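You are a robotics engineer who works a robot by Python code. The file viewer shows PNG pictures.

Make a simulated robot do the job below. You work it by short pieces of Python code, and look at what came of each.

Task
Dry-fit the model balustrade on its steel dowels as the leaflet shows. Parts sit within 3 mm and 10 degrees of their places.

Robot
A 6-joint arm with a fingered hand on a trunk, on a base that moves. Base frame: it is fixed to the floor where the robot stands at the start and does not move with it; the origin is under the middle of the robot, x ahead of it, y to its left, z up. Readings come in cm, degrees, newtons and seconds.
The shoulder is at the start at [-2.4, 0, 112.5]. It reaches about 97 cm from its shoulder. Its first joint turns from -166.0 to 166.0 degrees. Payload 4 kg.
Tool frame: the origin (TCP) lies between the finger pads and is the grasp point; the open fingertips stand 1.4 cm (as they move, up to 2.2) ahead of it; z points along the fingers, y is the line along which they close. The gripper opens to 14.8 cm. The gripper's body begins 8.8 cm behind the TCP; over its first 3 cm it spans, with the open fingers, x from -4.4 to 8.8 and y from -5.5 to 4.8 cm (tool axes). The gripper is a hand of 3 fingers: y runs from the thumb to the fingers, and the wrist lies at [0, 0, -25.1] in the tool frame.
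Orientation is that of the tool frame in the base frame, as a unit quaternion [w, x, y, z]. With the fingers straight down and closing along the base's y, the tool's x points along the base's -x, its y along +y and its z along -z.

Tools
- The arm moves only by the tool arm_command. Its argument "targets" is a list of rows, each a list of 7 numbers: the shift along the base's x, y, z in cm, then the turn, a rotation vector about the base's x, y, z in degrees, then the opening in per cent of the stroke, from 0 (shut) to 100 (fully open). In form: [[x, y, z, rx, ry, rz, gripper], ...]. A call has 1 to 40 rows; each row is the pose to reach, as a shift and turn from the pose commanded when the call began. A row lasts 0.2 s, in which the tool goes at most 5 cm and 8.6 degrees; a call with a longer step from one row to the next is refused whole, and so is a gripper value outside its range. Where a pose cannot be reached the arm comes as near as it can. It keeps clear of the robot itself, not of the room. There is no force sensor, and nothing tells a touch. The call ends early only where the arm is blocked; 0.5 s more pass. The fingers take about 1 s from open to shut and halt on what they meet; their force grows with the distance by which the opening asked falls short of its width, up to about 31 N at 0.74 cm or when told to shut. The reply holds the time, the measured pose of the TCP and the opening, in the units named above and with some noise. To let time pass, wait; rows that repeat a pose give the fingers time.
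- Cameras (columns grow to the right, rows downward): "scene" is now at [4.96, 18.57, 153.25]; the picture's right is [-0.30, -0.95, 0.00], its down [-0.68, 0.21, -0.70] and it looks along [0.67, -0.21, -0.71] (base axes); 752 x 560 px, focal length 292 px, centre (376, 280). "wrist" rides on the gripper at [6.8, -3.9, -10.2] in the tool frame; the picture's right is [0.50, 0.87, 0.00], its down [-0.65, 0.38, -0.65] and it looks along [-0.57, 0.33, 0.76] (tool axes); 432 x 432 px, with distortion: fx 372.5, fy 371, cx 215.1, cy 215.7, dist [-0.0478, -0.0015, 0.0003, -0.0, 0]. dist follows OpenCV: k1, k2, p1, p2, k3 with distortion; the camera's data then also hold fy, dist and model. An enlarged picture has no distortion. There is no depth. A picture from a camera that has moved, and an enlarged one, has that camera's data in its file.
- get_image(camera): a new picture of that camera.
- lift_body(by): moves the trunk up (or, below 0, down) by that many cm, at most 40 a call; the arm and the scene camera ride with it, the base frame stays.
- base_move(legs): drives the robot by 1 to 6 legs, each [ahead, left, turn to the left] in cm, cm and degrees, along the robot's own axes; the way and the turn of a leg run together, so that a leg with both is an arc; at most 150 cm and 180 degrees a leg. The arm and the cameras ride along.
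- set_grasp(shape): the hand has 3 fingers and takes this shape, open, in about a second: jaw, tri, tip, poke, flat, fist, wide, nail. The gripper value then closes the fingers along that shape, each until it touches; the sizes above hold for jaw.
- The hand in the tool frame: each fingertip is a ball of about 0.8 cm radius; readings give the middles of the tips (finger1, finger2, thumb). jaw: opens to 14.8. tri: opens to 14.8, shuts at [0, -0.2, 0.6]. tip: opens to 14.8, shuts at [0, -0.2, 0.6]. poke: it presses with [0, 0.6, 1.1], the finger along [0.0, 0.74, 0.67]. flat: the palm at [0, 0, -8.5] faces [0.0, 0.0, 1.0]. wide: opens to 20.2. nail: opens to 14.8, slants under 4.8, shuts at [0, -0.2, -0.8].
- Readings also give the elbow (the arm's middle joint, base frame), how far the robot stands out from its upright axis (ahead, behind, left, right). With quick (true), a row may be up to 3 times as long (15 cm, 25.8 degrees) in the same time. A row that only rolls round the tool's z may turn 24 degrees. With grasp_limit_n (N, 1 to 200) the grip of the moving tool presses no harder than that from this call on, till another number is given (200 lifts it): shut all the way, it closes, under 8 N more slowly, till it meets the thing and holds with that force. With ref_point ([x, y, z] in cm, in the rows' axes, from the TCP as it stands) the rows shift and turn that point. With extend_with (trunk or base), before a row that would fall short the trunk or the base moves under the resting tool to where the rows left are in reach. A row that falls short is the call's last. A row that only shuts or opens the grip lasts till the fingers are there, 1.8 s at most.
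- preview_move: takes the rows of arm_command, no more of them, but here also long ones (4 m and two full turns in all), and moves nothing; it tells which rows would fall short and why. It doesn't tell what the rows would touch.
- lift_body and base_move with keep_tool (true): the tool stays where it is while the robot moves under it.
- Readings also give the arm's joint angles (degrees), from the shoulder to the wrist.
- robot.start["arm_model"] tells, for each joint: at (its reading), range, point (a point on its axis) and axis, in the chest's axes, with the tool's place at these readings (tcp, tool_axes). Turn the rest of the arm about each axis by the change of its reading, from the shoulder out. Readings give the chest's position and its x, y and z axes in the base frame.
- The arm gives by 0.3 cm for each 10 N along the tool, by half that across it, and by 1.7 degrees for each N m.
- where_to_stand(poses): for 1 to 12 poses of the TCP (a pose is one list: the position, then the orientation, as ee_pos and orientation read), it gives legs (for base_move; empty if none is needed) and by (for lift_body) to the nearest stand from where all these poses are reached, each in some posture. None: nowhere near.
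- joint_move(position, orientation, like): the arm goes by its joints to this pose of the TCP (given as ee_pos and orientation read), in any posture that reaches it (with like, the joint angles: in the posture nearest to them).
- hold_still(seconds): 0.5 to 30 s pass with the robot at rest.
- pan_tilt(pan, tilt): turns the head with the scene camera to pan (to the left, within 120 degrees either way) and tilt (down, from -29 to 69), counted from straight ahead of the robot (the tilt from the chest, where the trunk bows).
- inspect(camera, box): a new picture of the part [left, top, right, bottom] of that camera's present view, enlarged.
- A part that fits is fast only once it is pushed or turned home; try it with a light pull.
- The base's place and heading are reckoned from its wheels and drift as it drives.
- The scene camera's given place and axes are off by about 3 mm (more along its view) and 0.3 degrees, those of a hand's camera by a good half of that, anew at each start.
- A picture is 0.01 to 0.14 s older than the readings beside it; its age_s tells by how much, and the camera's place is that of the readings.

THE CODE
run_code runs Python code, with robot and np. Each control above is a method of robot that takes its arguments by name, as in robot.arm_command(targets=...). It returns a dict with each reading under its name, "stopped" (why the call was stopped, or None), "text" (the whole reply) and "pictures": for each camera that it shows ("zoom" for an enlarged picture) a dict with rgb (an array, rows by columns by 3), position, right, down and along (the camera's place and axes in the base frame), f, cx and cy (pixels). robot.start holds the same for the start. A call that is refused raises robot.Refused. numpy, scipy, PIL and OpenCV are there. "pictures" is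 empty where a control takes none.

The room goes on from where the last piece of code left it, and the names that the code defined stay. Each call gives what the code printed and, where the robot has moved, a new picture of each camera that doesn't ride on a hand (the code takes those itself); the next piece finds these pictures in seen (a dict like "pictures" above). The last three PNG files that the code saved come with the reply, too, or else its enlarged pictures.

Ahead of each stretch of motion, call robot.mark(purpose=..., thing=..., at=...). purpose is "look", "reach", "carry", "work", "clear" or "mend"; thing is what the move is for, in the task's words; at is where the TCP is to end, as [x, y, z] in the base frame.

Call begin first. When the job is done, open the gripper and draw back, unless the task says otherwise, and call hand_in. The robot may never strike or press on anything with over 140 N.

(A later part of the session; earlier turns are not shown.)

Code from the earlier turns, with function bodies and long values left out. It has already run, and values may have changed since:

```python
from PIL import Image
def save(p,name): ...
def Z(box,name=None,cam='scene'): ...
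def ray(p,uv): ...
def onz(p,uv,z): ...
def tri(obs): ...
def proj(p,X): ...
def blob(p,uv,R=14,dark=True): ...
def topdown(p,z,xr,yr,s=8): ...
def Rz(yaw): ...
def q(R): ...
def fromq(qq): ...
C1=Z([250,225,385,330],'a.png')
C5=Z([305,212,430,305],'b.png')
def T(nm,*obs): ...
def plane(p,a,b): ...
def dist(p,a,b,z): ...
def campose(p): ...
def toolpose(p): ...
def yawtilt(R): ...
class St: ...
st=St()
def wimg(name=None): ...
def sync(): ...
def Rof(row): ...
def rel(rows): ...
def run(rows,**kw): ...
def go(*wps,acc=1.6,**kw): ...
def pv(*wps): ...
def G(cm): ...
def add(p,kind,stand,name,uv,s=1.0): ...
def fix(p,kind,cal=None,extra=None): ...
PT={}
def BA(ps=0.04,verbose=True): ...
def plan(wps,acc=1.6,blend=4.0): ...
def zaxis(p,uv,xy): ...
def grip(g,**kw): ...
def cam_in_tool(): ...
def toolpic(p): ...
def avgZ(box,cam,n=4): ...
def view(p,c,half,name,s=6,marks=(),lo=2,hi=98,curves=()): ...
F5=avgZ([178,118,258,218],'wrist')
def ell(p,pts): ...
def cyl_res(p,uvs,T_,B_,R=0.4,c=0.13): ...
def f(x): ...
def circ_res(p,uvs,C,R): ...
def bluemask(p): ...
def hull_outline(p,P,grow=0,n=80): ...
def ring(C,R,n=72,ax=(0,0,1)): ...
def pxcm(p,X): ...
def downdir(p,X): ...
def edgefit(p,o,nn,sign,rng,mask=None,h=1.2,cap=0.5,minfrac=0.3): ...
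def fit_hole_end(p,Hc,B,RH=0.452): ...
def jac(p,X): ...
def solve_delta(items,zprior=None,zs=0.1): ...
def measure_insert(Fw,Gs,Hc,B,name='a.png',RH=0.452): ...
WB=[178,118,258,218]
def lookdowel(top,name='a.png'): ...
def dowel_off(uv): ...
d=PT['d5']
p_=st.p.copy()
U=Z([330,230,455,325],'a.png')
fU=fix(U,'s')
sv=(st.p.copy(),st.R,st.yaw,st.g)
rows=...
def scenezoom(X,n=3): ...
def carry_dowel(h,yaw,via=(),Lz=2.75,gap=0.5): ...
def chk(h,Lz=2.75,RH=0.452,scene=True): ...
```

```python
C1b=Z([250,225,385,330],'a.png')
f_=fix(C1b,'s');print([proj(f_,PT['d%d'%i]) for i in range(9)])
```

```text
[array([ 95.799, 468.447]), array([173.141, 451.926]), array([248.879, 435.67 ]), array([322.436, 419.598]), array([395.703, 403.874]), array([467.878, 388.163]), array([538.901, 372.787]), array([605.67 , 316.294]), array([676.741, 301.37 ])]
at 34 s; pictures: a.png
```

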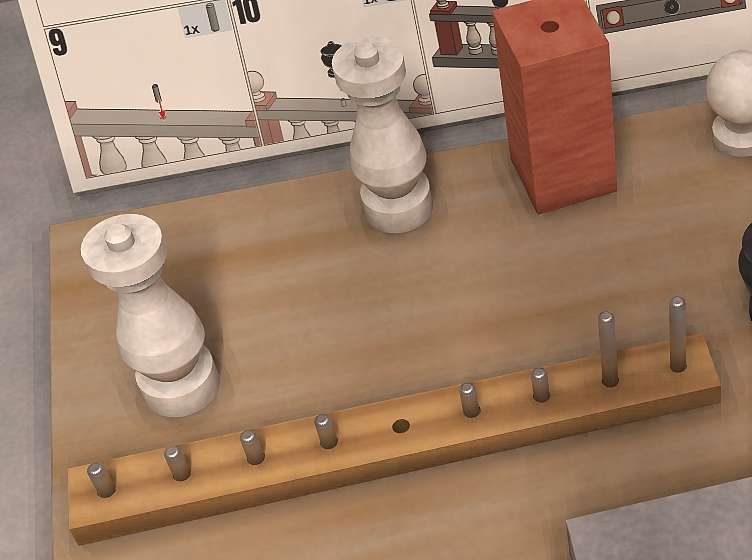

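```python
def close(limit,wmax,rows=1):
    row=np.r_[st.p,st.yaw,0,(st.R*Rz(st.yaw).inv()).as_rotvec(degrees=True)]
    r=run(np.array([row]*rows),grasp_limit_n=limit)
    for k in range(3):
        if r['width']<=wmax: break
        r=run(np.array([row]*3))
    return r['width']
d=PT['d5'];p_=st.p.copy()
robot.mark(purpose='mend',thing='short steel dowel',at=[d[0],d[1],92.2])
go(dict(p=p_+[0,0,5.5],b=4,v=3),dict(p=(66.5,12,100.5),yaw=56,g=G(3.2),b=6),dict(p=(d[0]-0.05,d[1]+0.06,98.5),yaw=60,b=2.5),dict(p=(d[0]-0.05,d[1]+0.06,92.25),v=1.6))
lookdowel(92.24)
```

```text
t 37.1 cmd [72.053 22.192 92.25 ] cam-cmd [-0.075  0.036 -0.081] ee-cmd [-0.123  0.018 -0.12 ] yaw 59.90 tilt [-0.156 -0.069] w 3.23 tips [[2.08, 1.19, 0.56], [-2.08, 1.24, 0.57], [0.01, -2.4, 0.61]]
at 37 s; pictures: scene, a.png
```

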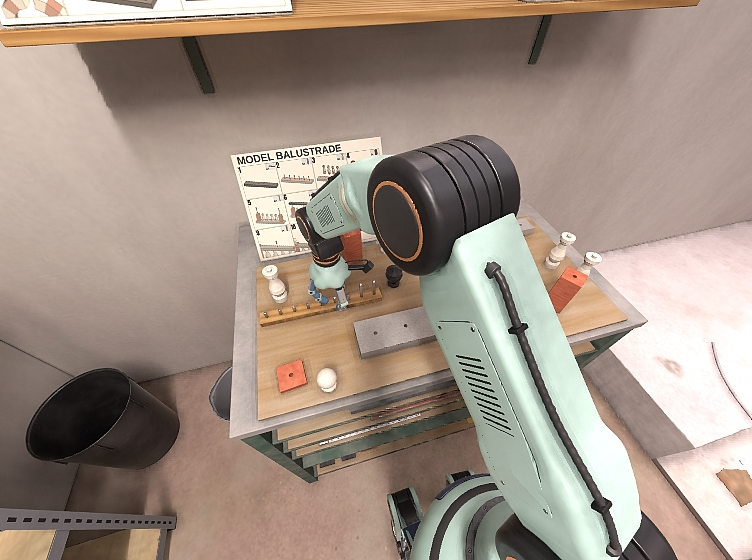

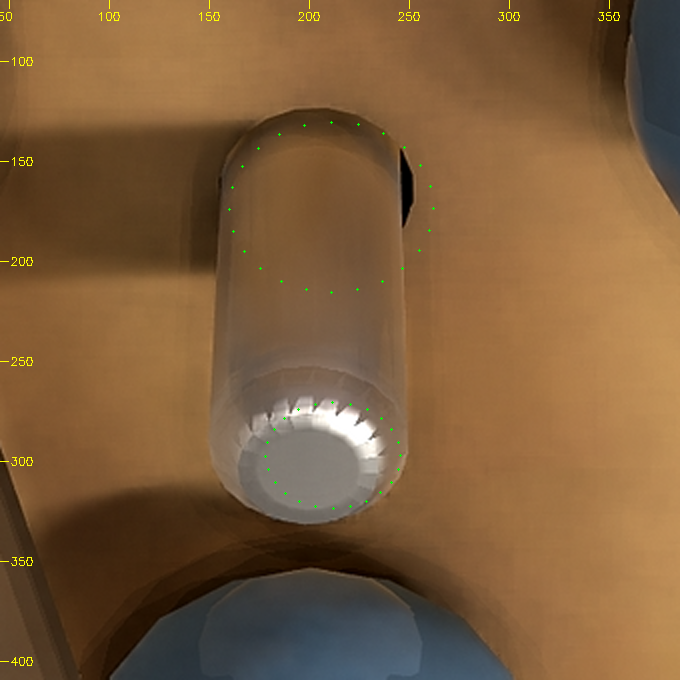

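```python
w=close(10,0.7);F=Z(WB,'c.png','wrist');print(w)
```

```text
t 37.8 cmd [72.053 22.192 92.25 ] cam-cmd [-0.065  0.045 -0.043] ee-cmd [ 0.007  0.008 -0.1  ] yaw 59.92 tilt [-0.113 -0.122] w 1.91 tips [[1.99, 1.19, 0.59], [-1.62, 0.84, 0.56], [-0.05, -1.58, 0.68]]
t 39.0 cmd [72.053 22.192 92.25 ] cam-cmd [ 0.029  0.108 -0.136] ee-cmd [0.027 0.058 0.04 ] yaw 59.83 tilt [-0.119 -0.251] w 0.8 tips [[1.51, 0.91, 0.5], [-0.74, 0.31, 0.6], [-0.02, -0.91, 0.64]]
t 39.7 cmd [72.053 22.192 92.25 ] cam-cmd [ 0.226  0.073 -0.266] ee-cmd [ 0.127  0.048 -0.17 ] yaw 59.88 tilt [-0.143 -0.105] w 0.88 tips [[1.12, 0.69, 0.29], [-0.52, 0.25, 0.47], [-0.01, -0.75, 0.43]]
t 40.4 cmd [72.053 22.192 92.25 ] cam-cmd [ 0.227  0.071 -0.267] ee-cmd [ 0.127  0.048 -0.17 ] yaw 59.88 tilt [-0.146 -0.097] w 0.88 tips [[1.12, 0.69, 0.29], [-0.52, 0.25, 0.47], [-0.01, -0.75, 0.43]]
0.88
at 40 s; pictures: scene, c.png
```

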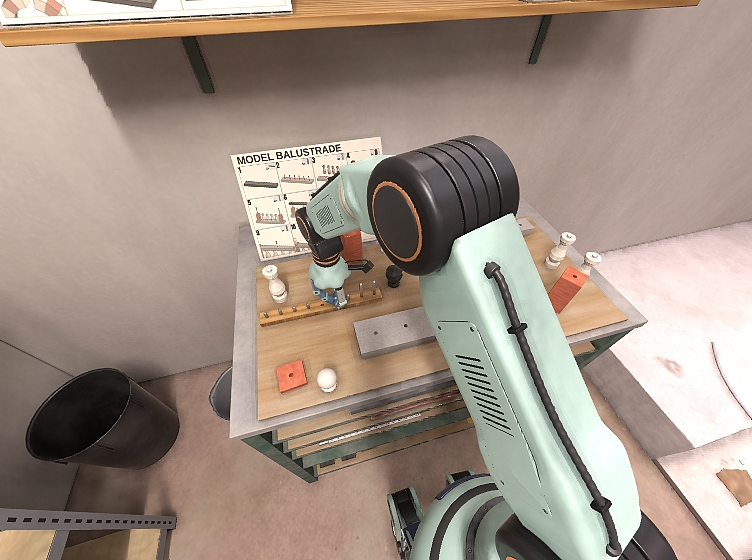

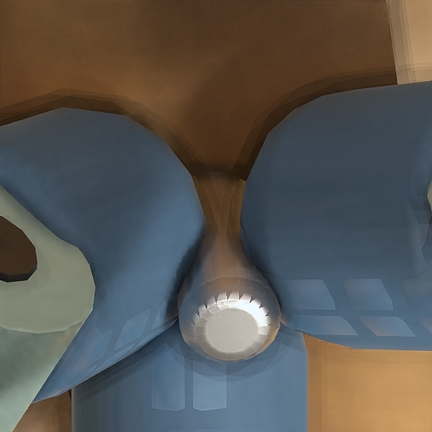

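```python
robot.mark(purpose='carry',thing='short steel dowel',at=[66.85,-15.6,93.65])
go(dict(p=st.p+[0,0,3.0],v=1.0))
F=avgZ(WB,'wrist',2);save(F,'a.png');save(st.w,'w.png');Z([250,225,385,330],'c.png')
print('top',onz(toolpic(F),(230,333),-0.15))
```

```text
t 41.6 cmd [72.053 22.192 95.25 ] cam-cmd [ 0.073 -0.028 -0.368] ee-cmd [-0.063  0.048 -0.08 ] yaw 59.89 tilt [-0.026 -0.158] w 0.8 tips [[1.34, 0.69, 0.4], [-0.5, 0.24, 0.52], [0.03, -0.73, 0.49]]
top [ 0.299  0.067 -0.15 ]
at 42 s; pictures: scene, a.png, w.png, c.png
```

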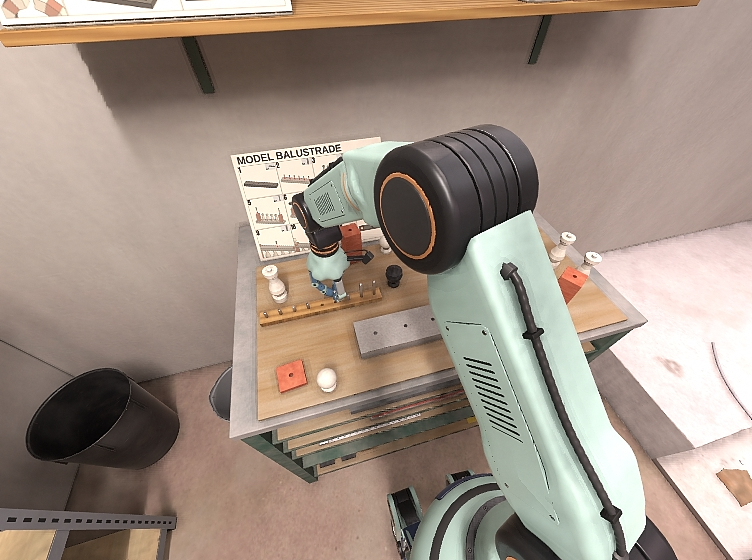

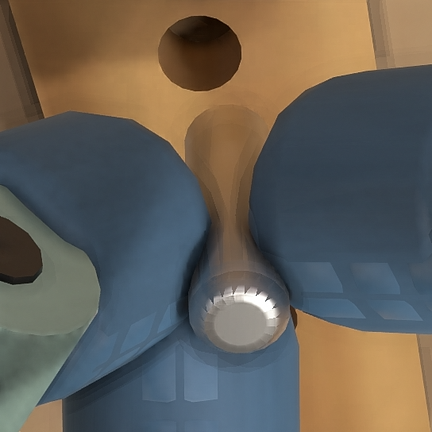

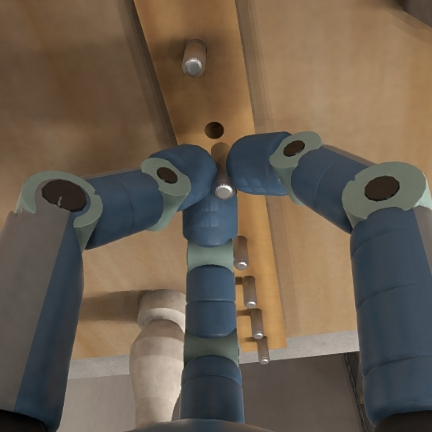

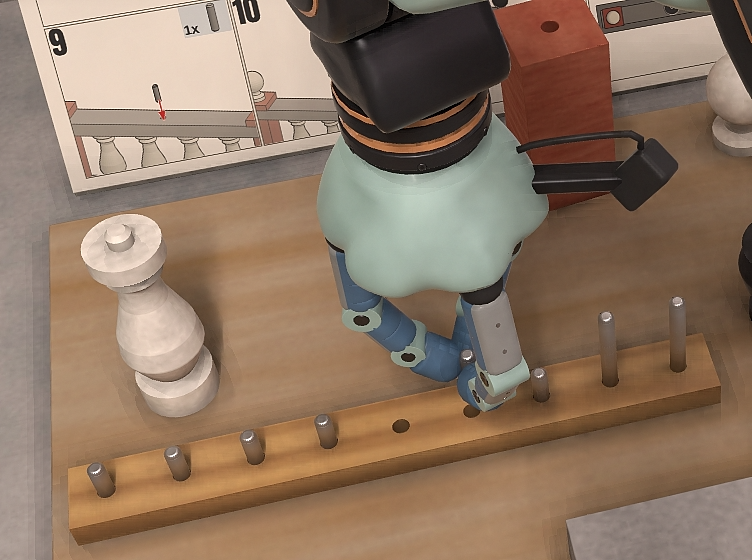

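```python
def endtool(F,apex,Lz=2.75):
    X=onz(toolpic(F),apex,Lz-0.08);u=np.array([0.866,-0.5,0]);return np.r_[(X-0.36*u)[:2],Lz]
Bt=endtool(F,(224,104));print(Bt,endtool(F5,(205,128.5),2.79))
def chk(h,Bt,RH=0.452,scene=True):
    st.Fw=avgZ(WB,'wrist',3);st.Gs=scenezoom(h) if scene else None
    st.d=measure_insert(st.Fw,st.Gs,h,st.pm+st.Rm.apply(Bt),RH=RH);save(st.Fw,'b.png');return st.d
def carry_dowel(h,yaw,Bt,pre=(),gap=0.5):
    tgt=np.array([h[0]-0.04,h[1]+0.03,h[2]+gap])-Rz(yaw).apply(Bt)
    go(*(list(pre)+[dict(p=tgt+[0,0,4],yaw=yaw,b=3),dict(p=tgt,v=1.2)]))
    return chk(h,Bt)
carry_dowel(PT['h4'],48,Bt,pre=[dict(p=st.p+[-1,-0.5,4.5],b=2.5),dict(p=(66.5,12,100.5),yaw=57,b=5)])
```

```text
[0.346 0.025 2.75 ] [0.021 0.014 2.79 ]
t 44.9 cmd [ 67.093 -15.377  95.126] cam-cmd [ 0.179  0.026 -0.14 ] ee-cmd [ 0.177  0.007 -0.136] yaw 47.98 tilt [-0.124  0.204] w 0.81 tips [[1.16, 0.67, 0.24], [-0.49, 0.32, 0.52], [0.06, -0.57, 0.36]]
w hole [233.631 114.887] end [242.326 134.419] [0.21 0.13]
s hole [375.894 280.571] end [379.666 275.426] [0.47 0.24]
hole-end [ 0.073  0.026 -0.437] res [ 0.457 -0.345 -0.362 -0.8   -0.513]
at 45 s; pictures: scene, a.png, b.png
```

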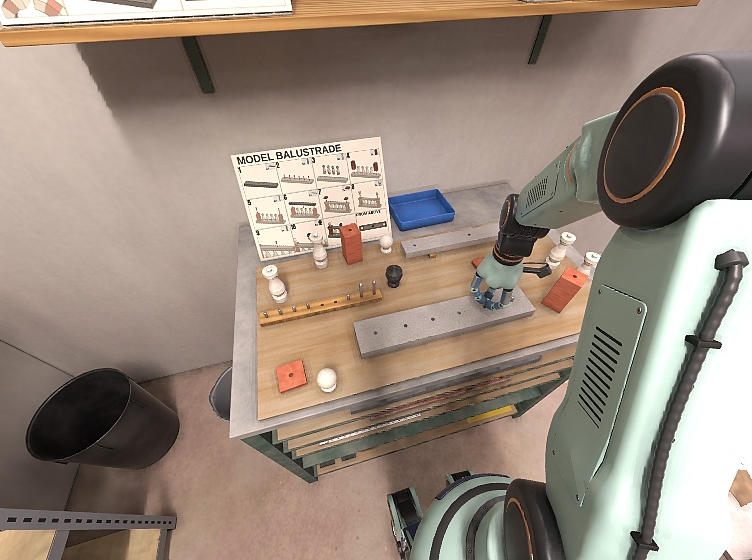

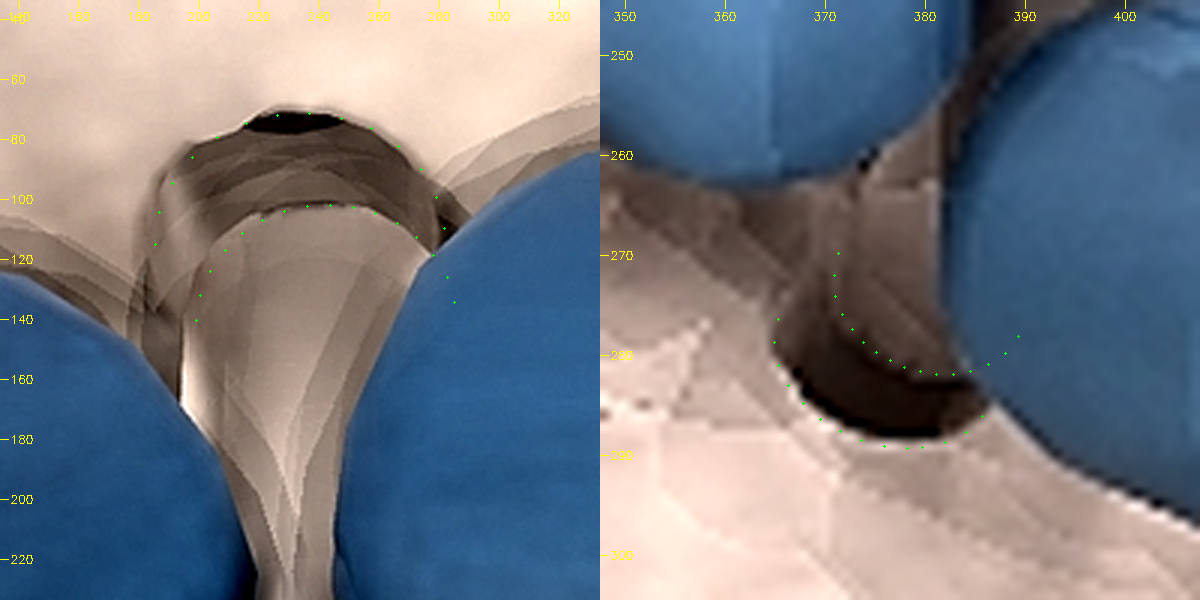

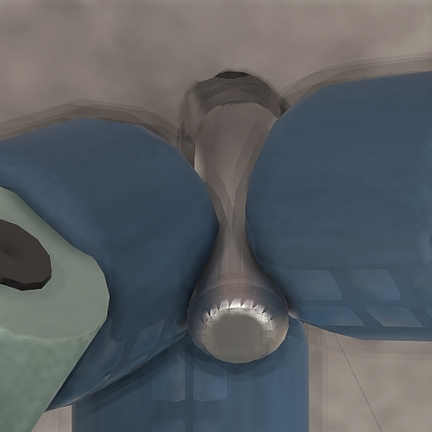

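```python
def insert(d,depth=1.05,v=0.5):
    p_=st.p.copy()
    go(dict(p=p_+[d[0],d[1],min(0,d[2]+0.25)],v=0.4,b=0.05),dict(p=p_+[d[0],d[1],d[2]-depth],v=v))
    F=avgZ(WB,'wrist',1);Image.fromarray(np.hstack([st.Fw['rgb'],F['rgb']]).astype('uint8')).save('a.png');st.Fi=F
insert(st.d+[0.02,0,0])
```

```text
t 46.0 cmd [ 67.186 -15.35   93.639] cam-cmd [ 0.152 -0.066 -0.084] ee-cmd [ 0.024  0.04  -0.009] yaw 47.92 tilt [-0.159  0.223] w 0.75 tips [[1.16, 0.67, 0.24], [-0.49, 0.32, 0.52], [-0.04, -0.67, 0.51]]
at 46 s; pictures: scene, a.png
```

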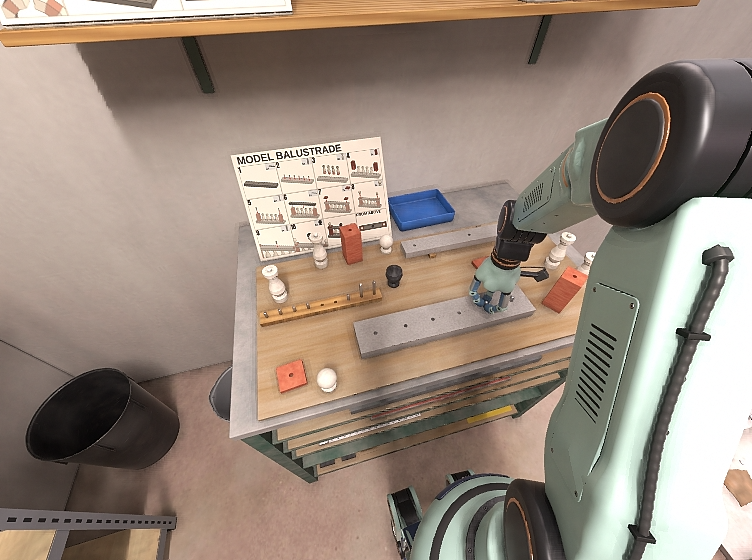

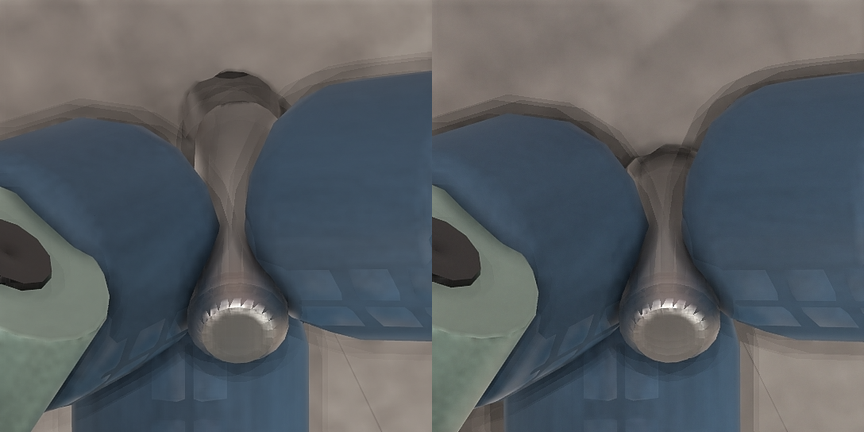

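```python
def release(cm=3.2,thing='short steel dowel',name='b.png'):
    robot.mark(purpose='clear',thing=thing,at=[float(x) for x in st.p+[0,0,4]])
    r=grip(G(cm))
    if r['width']<cm-0.8: r=run(np.array([np.r_[st.p,st.yaw,st.g,(st.R*Rz(st.yaw).inv()).as_rotvec(degrees=True)]]*3))
    st.Fr=avgZ(WB,'wrist',1);save(st.Fr,name);return r['width']
def fetch_dowel(d,yaw,via,thing='short steel dowel',zg=92.27,zh=99.3):
    p_=st.p.copy()
    robot.mark(purpose='reach',thing=thing,at=[d[0],d[1],zg])
    go(*([dict(p=p_+[0,0,6.5],b=3,v=3)]+via+[dict(p=(d[0]-0.03,d[1]+0.04,zh),yaw=yaw,b=2.5),dict(p=(d[0]-0.03,d[1]+0.04,zg),v=1.6)]))
    lookdowel(d[2])
w=release()
assert w>2.3
fetch_dowel(PT['d6'],70,[dict(p=(66.5,12,100.5),yaw=66,b=5)])
```

```text
t 47.3 cmd [ 67.186 -15.35   93.639] cam-cmd [ 0.13  -0.084 -0.071] ee-cmd [-0.006  0.02   0.011] yaw 47.91 tilt [-0.143  0.271] w 3.31 tips [[2.22, 1.22, 0.48], [-1.72, 0.92, 0.49], [0.01, -2.21, 0.44]]
t 50.9 cmd [72.761 18.738 92.27 ] cam-cmd [ 0.021  0.023 -0.026] ee-cmd [-0.101  0.062 -0.01 ] yaw 69.93 tilt [ 0.068 -0.014] w 3.32 tips [[2.05, 1.2, 0.6], [-2.18, 1.16, 0.59], [0.02, -2.42, 0.62]]
at 51 s; pictures: scene, b.png, a.png
```

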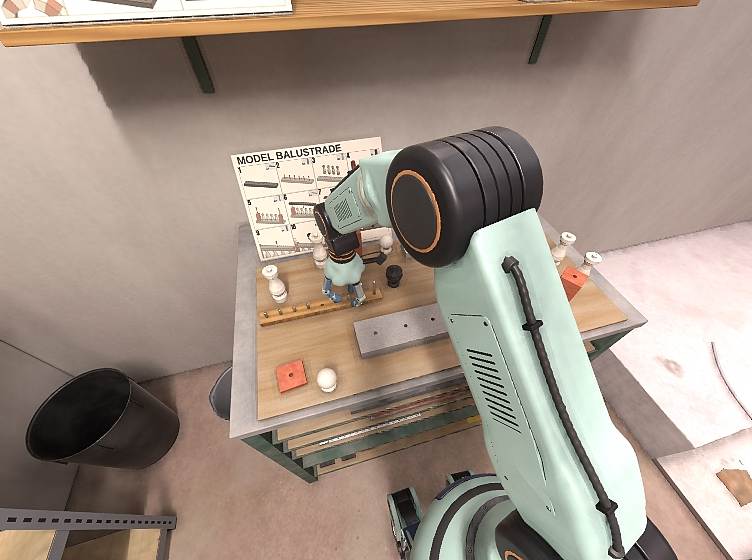

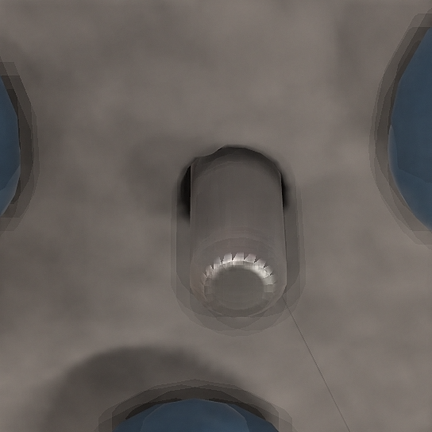

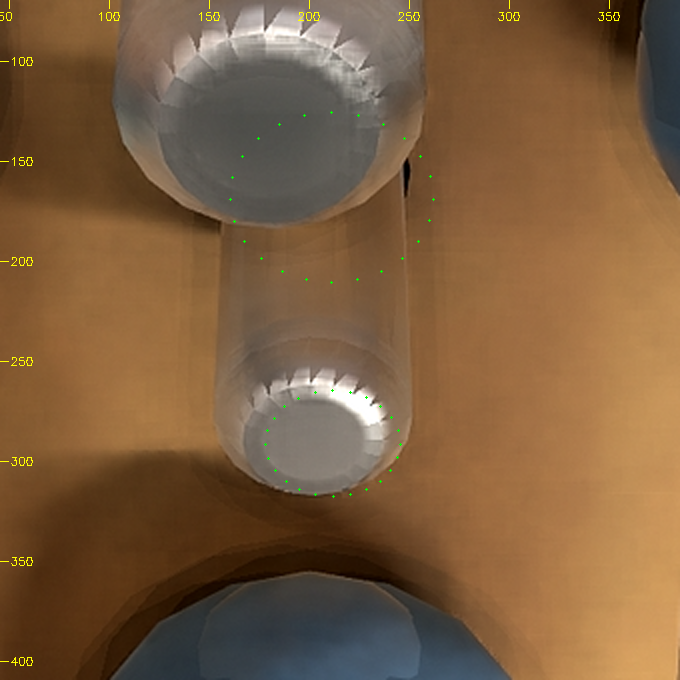

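```python
def take(h,limit=7.5,lift=3.0,thing='short steel dowel'):
    w=close(limit,1.0,rows=9)
    assert 0.1<w<=1.0,w
    robot.mark(purpose='carry',thing=thing,at=[h[0],h[1],h[2]+1.75])
    go(dict(p=st.p+[0,0,lift],v=1.2))
    st.F=avgZ(WB,'wrist',2);view(st.F,(216,216),180,'a.png',s=2,lo=0.2,hi=99.8)
take(PT['h3'],lift=3.6)
```

```text
t 53.8 cmd [72.761 18.738 92.27 ] cam-cmd [ 0.052  0.033 -0.008] ee-cmd [-0.071  0.062  0.   ] yaw 69.93 tilt [ 0.002 -0.016] w 0.34 tips [[0.9, 0.54, 0.56], [-0.86, 0.51, 0.61], [0.0, -0.76, 0.64]]
t 55.0 cmd [72.761 18.738 95.87 ] cam-cmd [-0.085 -0.034 -0.104] ee-cmd [-0.051  0.042 -0.07 ] yaw 69.90 tilt [0.007 0.028] w 0.34 tips [[0.9, 0.54, 0.56], [-0.84, 0.54, 0.55], [0.0, -0.76, 0.64]]
at 55 s; pictures: scene, a.png
```

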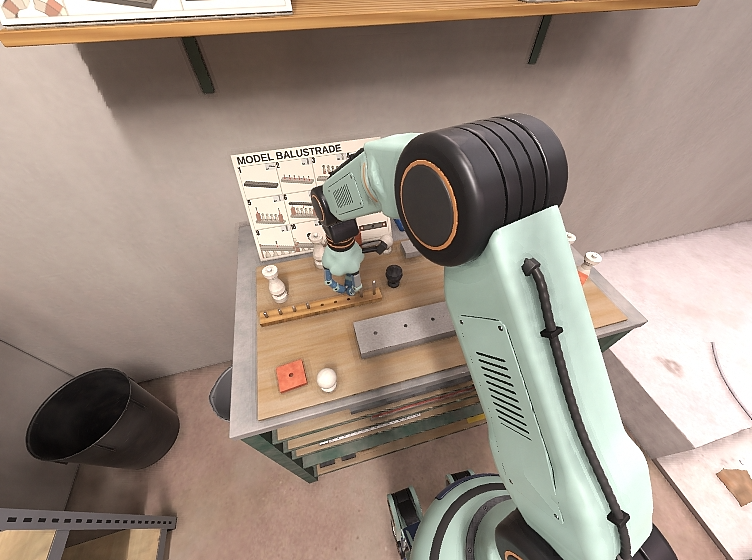

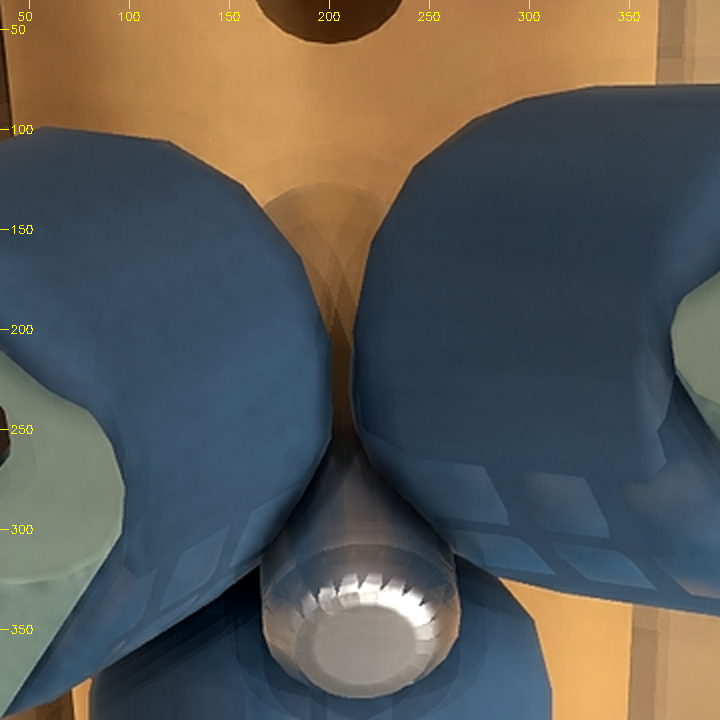

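```python
Bt=endtool(st.F,(200,127),2.8);print(Bt)
carry_dowel(PT['h3'],52,Bt,pre=[dict(p=st.p+[-1.5,0,4.5],b=2.5),dict(p=(66,12,100.5),yaw=65,b=5)])
```

```text
[ 0.006 -0.031  2.8  ]
t 57.9 cmd [65.46  -8.716 95.182] cam-cmd [-0.044  0.078  0.073] ee-cmd [0.02  0.026 0.048] yaw 52.30 tilt [0.093 0.025] w 0.34 tips [[0.9, 0.54, 0.56], [-0.84, 0.54, 0.55], [0.0, -0.76, 0.64]]
w hole [192.82  120.903] end [204.181 164.291] [0.23 0.14]
s hole [376.813 280.853] end [379.026 273.326] [0.42 0.23]
hole-end [ 0.093 -0.077 -0.685] res [ 0.228 -0.075 -0.074 -0.4   -0.746]
at 58 s; pictures: scene, a.png, b.png
```

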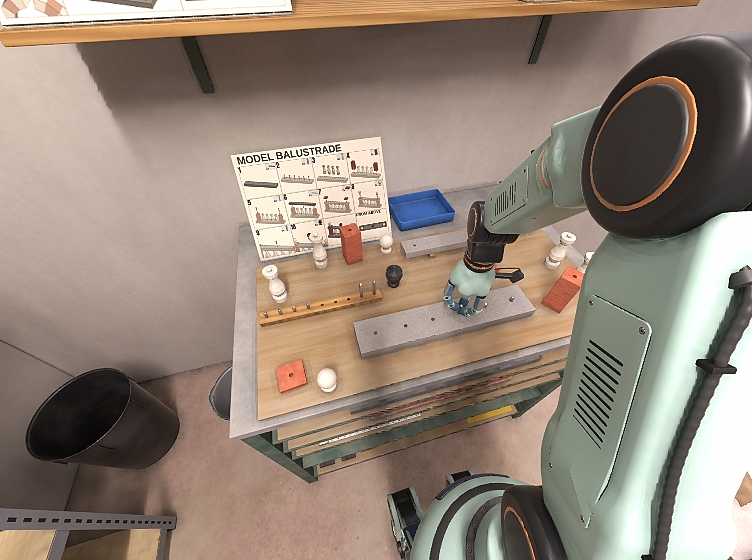

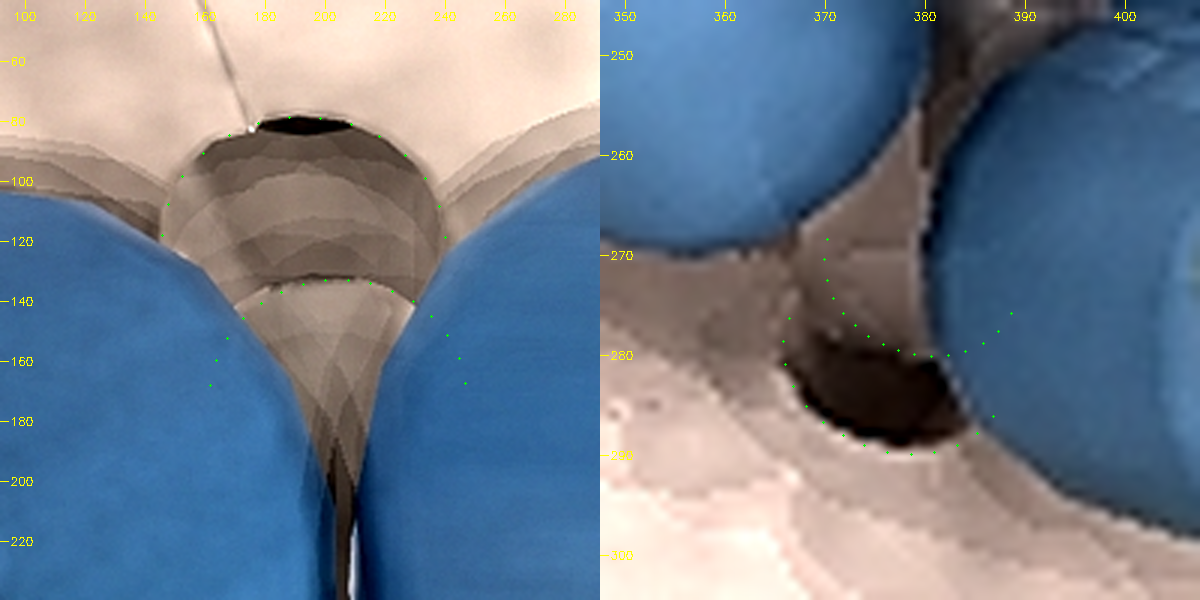

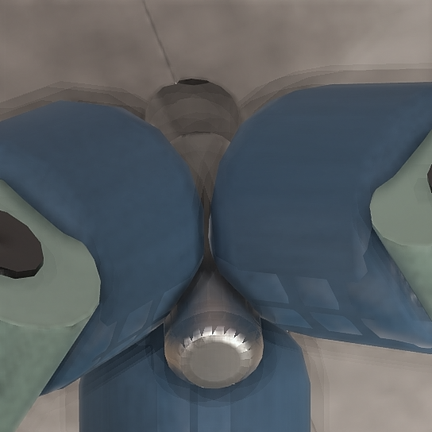

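```python
def insert_to(d,zf=93.63,v=0.5): insert(d,depth=st.p[2]+d[2]-zf,v=v)
insert_to(st.d)
```

```text
t 59.1 cmd [65.553 -8.793 93.63 ] cam-cmd [-0.03  -0.033  0.019] ee-cmd [-0.123 -0.067  0.1  ] yaw 52.19 tilt [0.025 0.001] w 0.38 tips [[0.9, 0.54, 0.56], [-0.84, 0.54, 0.55], [0.0, -0.76, 0.64]]
at 59 s; pictures: scene, a.png
```

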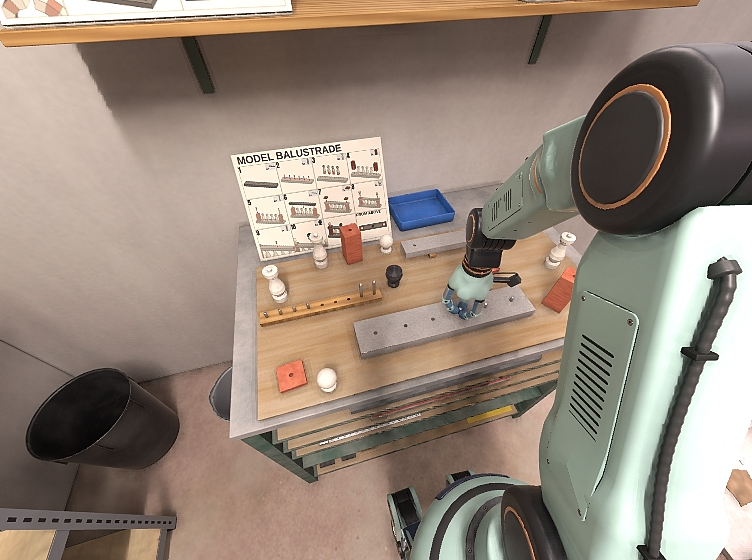

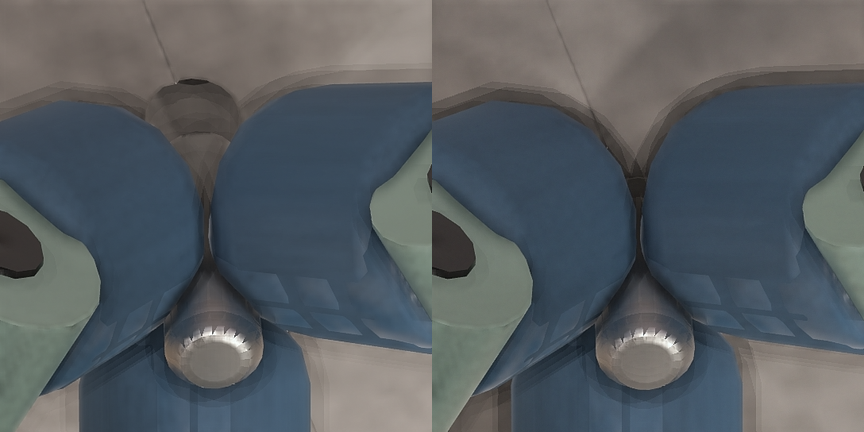

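```python
w=release();assert w>2.3
fetch_dowel(PT['d3'],25,[dict(p=(66,18,100.5),yaw=30,b=5)])
```

```text
t 60.8 cmd [65.553 -8.793 93.63 ] cam-cmd [0.034 0.027 0.009] ee-cmd [-0.053  0.033  0.03 ] yaw 52.29 tilt [0.094 0.067] w 3.3 tips [[1.42, 0.92, 0.4], [-1.5, 0.95, 0.33], [0.07, -2.13, 0.41]]
t 64.5 cmd [70.696 29.039 92.27 ] cam-cmd [0.044 0.017 0.036] ee-cmd [-0.086 -0.099 -0.02 ] yaw 24.99 tilt [0.229 0.057] w 3.3 tips [[2.02, 1.21, 0.58], [-2.0, 1.15, 0.52], [-0.04, -2.41, 0.63]]
at 65 s; pictures: scene, b.png, a.png
```

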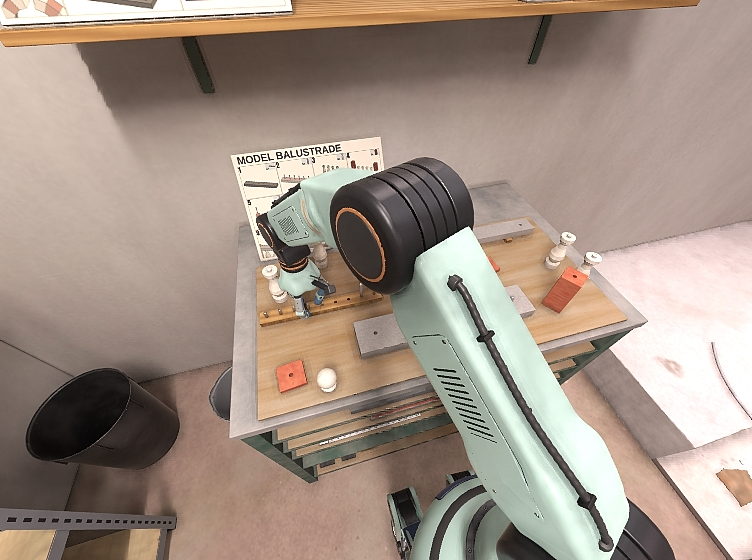

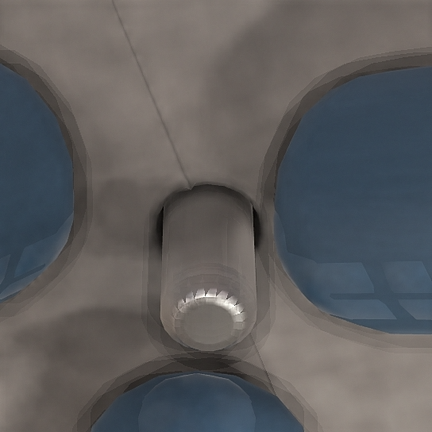

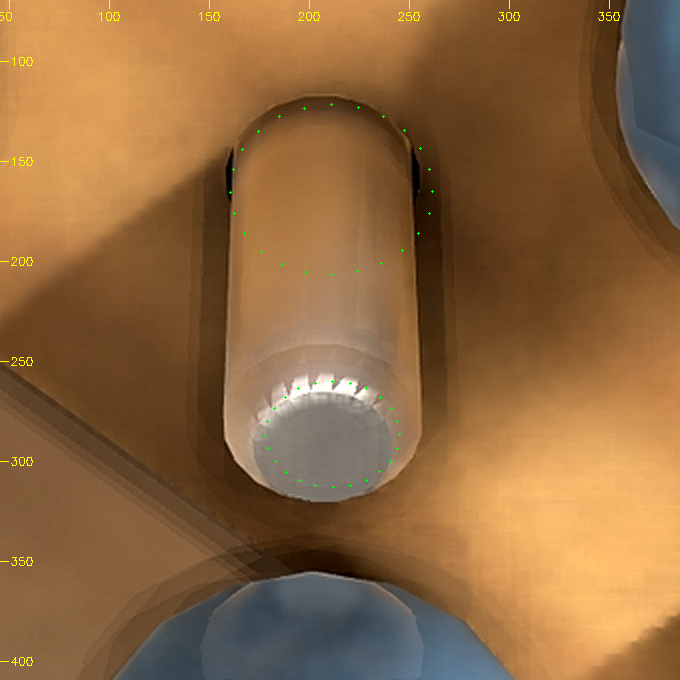

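```python
def take_carry(h,yaw,via,Bt=(0,0,2.8),gap=0.45):
    w=close(7.5,1.0,rows=9);assert 0.1<w<=1.0,w
    t=np.array(st.r['fingertips']);print('tip mean',t.mean(0))
    robot.mark(purpose='carry',thing='short steel dowel',at=[h[0],h[1],h[2]+1.75])
    p_=st.p.copy()
    return carry_dowel(h,yaw,np.array(Bt,float),pre=[dict(p=p_+[0,0,2.0],v=1.2,b=0.2),dict(p=p_+[0,0,7.5],v=3,b=3)]+via,gap=gap)
take_carry(PT['h2'],58,[dict(p=(65.5,14,100),yaw=42,b=5)])
```

```text
t 67.5 cmd [70.696 29.039 92.27 ] cam-cmd [ 0.026 -0.009 -0.001] ee-cmd [-0.106 -0.129 -0.05 ] yaw 24.99 tilt [0.272 0.092] w 0.3 tips [[0.86, 0.59, 0.64], [-0.9, 0.57, 0.5], [0.01, -0.88, 0.63]]
tip mean [-0.01   0.093  0.59 ]
t 70.6 cmd [64.12  -1.865 95.13 ] cam-cmd [ 0.009 -0.035 -0.136] ee-cmd [-0.15  -0.125 -0.13 ] yaw 57.91 tilt [0.073 0.116] w 0.18 tips [[0.86, 0.43, 0.71], [-0.71, 0.49, 0.45], [0.01, -0.88, 0.63]]
w hole [190.714 136.512] end [202.158 166.463] [0.27 0.21]
s hole [376.195 280.538] end [377.217 274.833] [0.38 0.19]
hole-end [ 0.09  -0.032 -0.506] res [ 0.767 -0.427 -0.591 -1.248 -1.284]
at 71 s; pictures: scene, a.png, b.png
```

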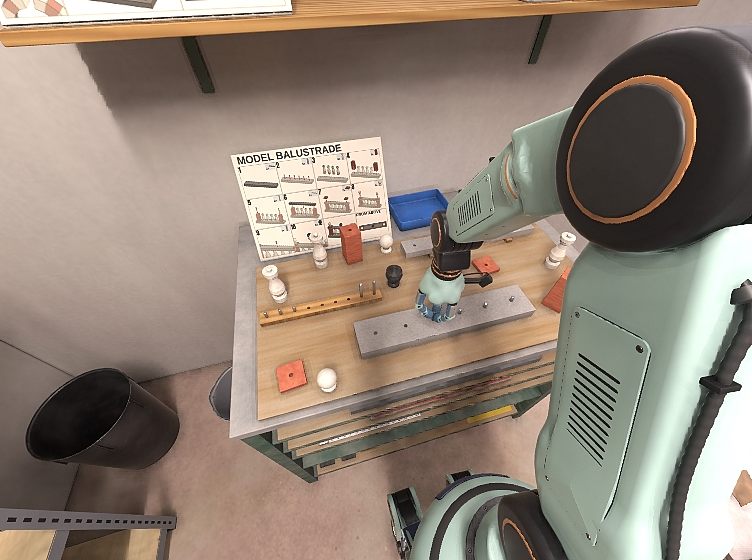

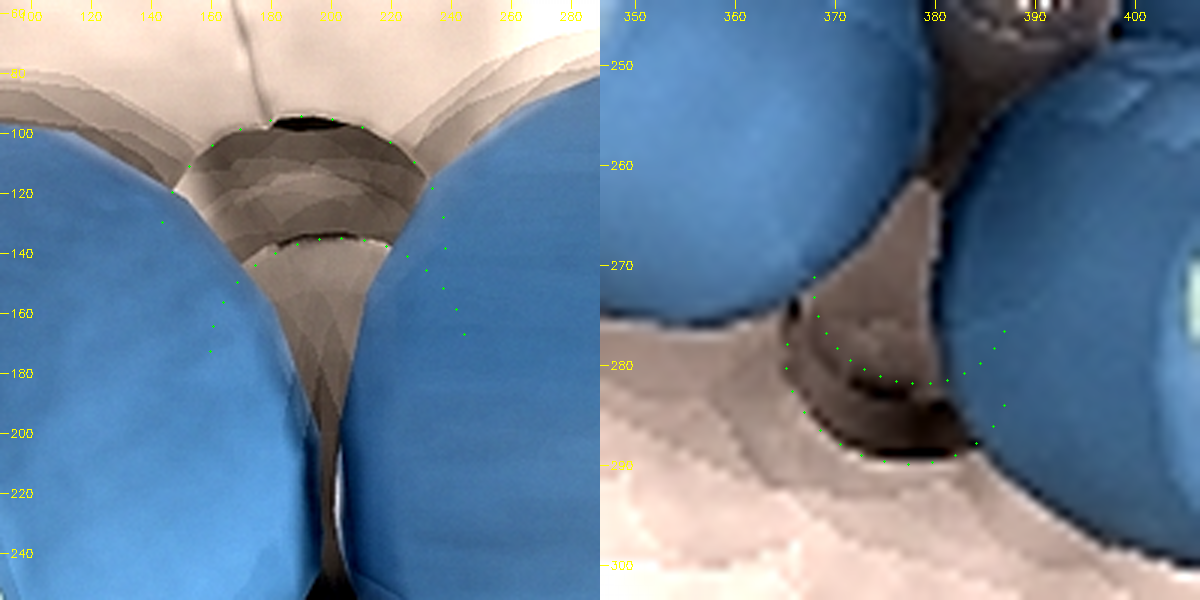

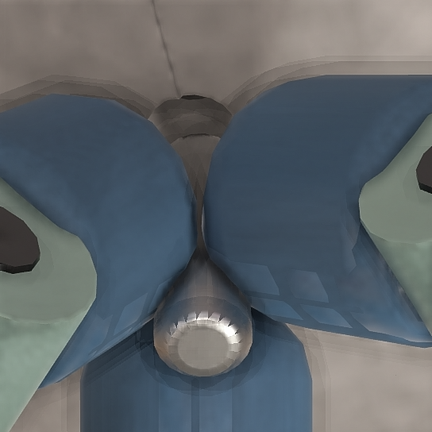

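```python
insert_to(st.d,93.68)
```

```text
t 71.8 cmd [64.21  -1.897 93.68 ] cam-cmd [-0.015  0.101  0.127] ee-cmd [-0.07   0.057  0.08 ] yaw 57.87 tilt [0.072 0.096] w 0.2 tips [[0.85, 0.53, 0.52], [-0.71, 0.49, 0.45], [0.01, -0.88, 0.63]]
at 72 s; pictures: scene, a.png
```

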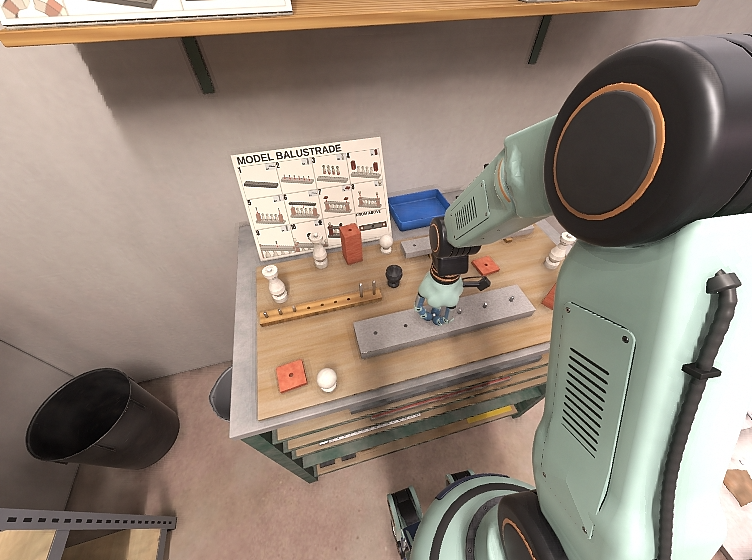

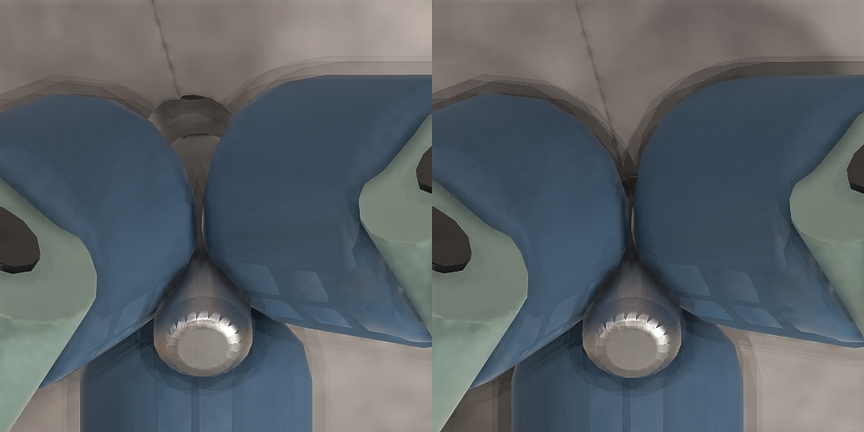

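```python
w=release();assert w>2.3
fetch_dowel(PT['d1'],41,[dict(p=(65.5,27,101),yaw=42,b=5)],zh=100)
save(st.w,'w.png')
```

```text
t 73.6 cmd [64.21  -1.897 93.68 ] cam-cmd [-0.036  0.096  0.103] ee-cmd [-0.09   0.057  0.05 ] yaw 57.87 tilt [0.131 0.123] w 3.16 tips [[2.09, 1.15, 0.57], [-2.0, 1.26, 0.43], [0.04, -2.43, 0.57]]
t 77.4 cmd [69.327 35.871 92.27 ] cam-cmd [-0.065  0.116  0.042] ee-cmd [-0.077  0.009  0.   ] yaw 41.01 tilt [-0.154  0.197] w 3.16 tips [[2.09, 1.15, 0.57], [-2.0, 1.26, 0.43], [0.04, -2.43, 0.57]]
at 77 s; pictures: scene, b.png, a.png, w.png
```

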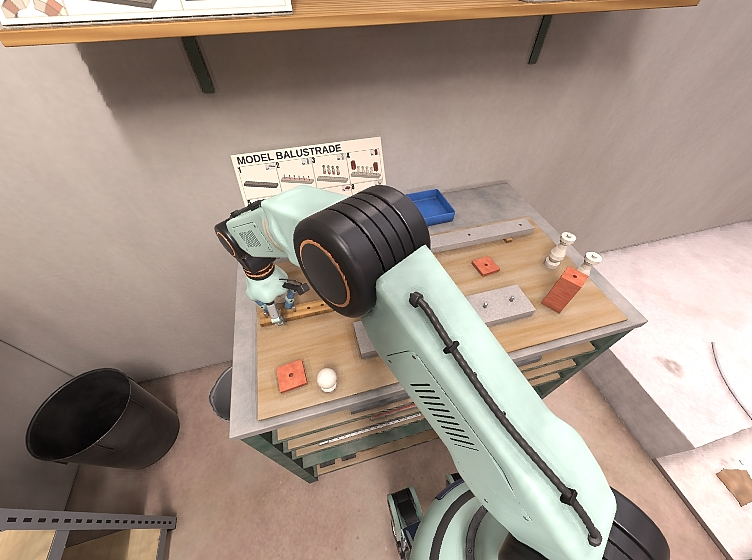

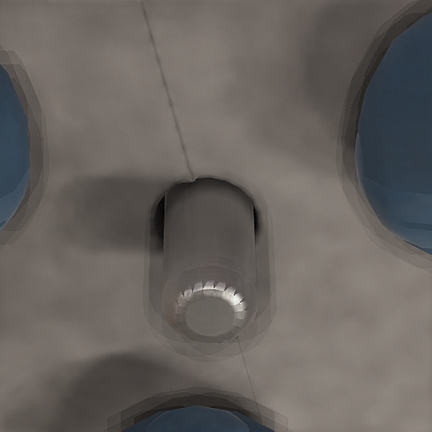

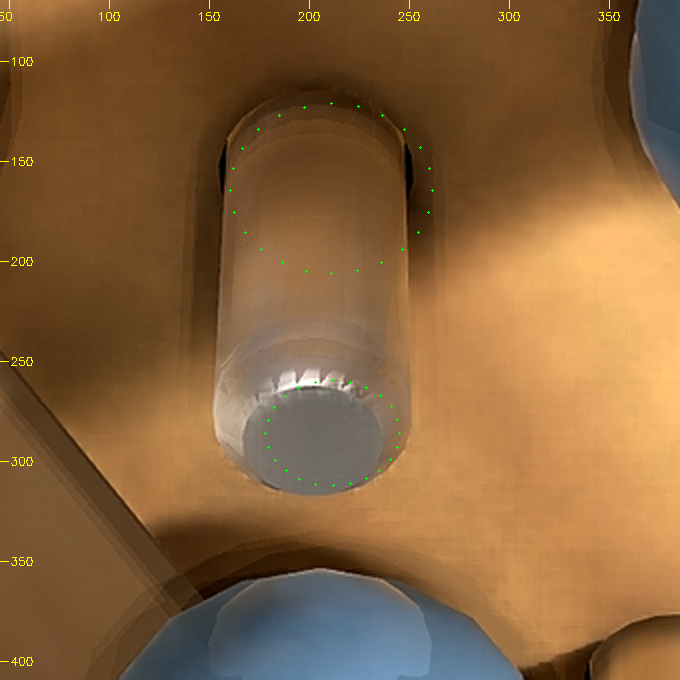

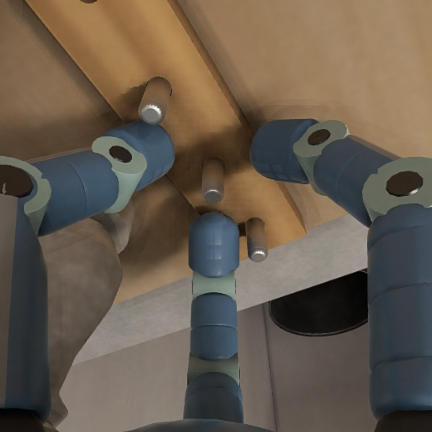

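```python
take_carry(PT['h1'],66,[dict(p=(64.5,28,100.5),yaw=44,b=4)])
```

```text
t 80.1 cmd [69.327 35.871 92.27 ] cam-cmd [-0.109  0.094  0.048] ee-cmd [-0.127 -0.011  0.   ] yaw 41.02 tilt [-0.196  0.158] w 0.36 tips [[0.77, 0.49, 0.59], [-0.88, 0.52, 0.61], [-0.01, -0.92, 0.52]]
tip mean [-0.04   0.03   0.573]
t 83.5 cmd [62.768  5.016 95.129] cam-cmd [ 0.047  0.035 -0.081] ee-cmd [ 0.022  0.004 -0.109] yaw 65.96 tilt [-0.151  0.296] w 0.38 tips [[0.75, 0.35, 0.55], [-0.77, 0.54, 0.62], [-0.05, -1.02, 0.61]]
w hole [205.405 132.046] end [194.907 125.681] [0.23 0.18]
s hole [377.816 281.394] end [367.706 282.86 ] [0.36 0.04]
hole-end [-0.114 -0.249  0.409] res [ 1.982 -2.598 -3.851 -2.435  5.182]
at 84 s; pictures: scene, a.png, b.png
```

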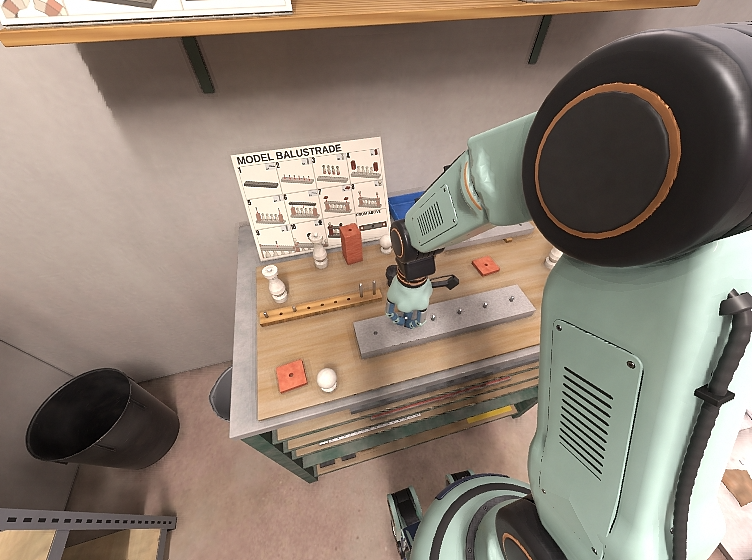

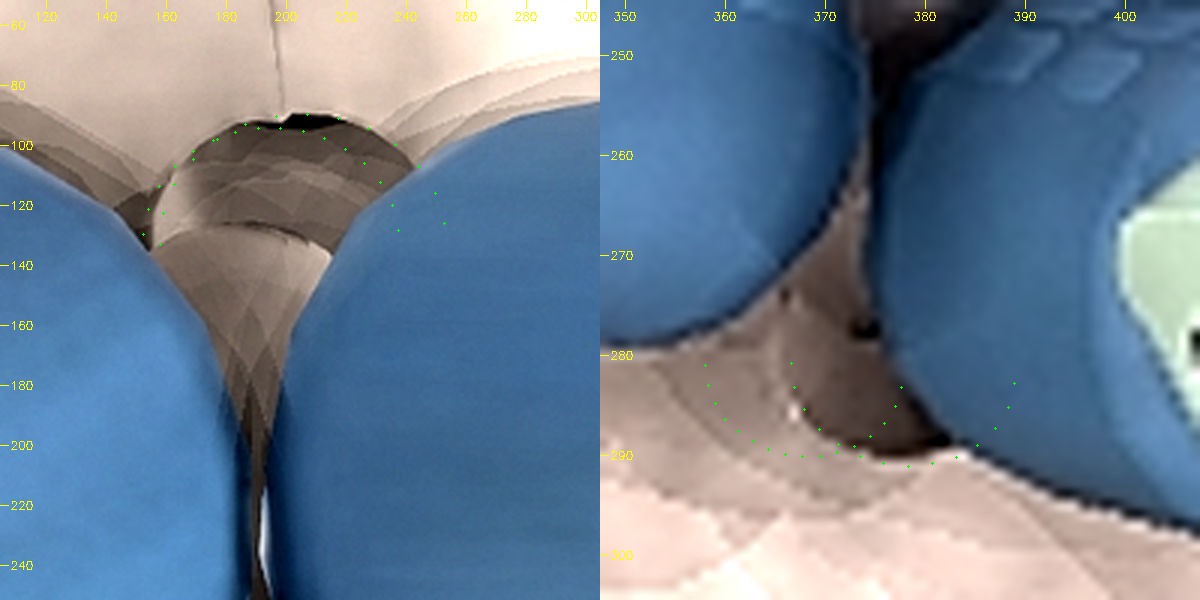

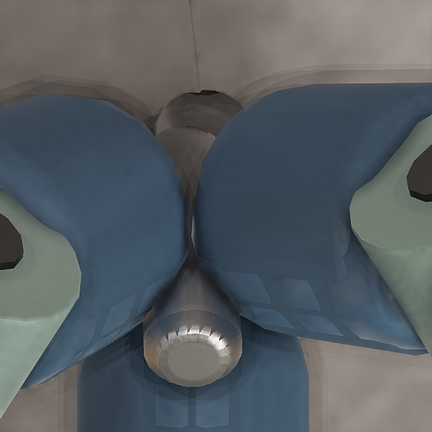

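```python
def manual(h,wh,we,sh=None,se=None,zp=-0.5):
    items=[(fix(st.Fw,'w'),h,np.array(wh)-we,0.02)]
    if sh is not None: items.append((fix(st.Gs,'s'),h,np.array(sh)-se,0.04))
    d,res=solve_delta(items,zp,0.1);print(d,res);return d
st.d=manual(PT['h1'],(202.5,132.5),(185,158.5),(376.3,280.6),(376,271.3))
```

```text
[-0.164 -0.025 -0.466] [-0.091 -0.021 -0.004  0.216  0.338]
at 84 s; pictures: none, as the robot has not moved
```

```python
insert_to(st.d,93.68)
```

```text
t 84.7 cmd [62.605  4.991 93.68 ] cam-cmd [ 0.075  0.044 -0.025] ee-cmd [ 0.005 -0.121  0.03 ] yaw 65.84 tilt [-0.201  0.168] w 0.38 tips [[0.75, 0.35, 0.55], [-0.77, 0.54, 0.62], [-0.05, -1.02, 0.61]]
at 85 s; pictures: scene, a.png
```

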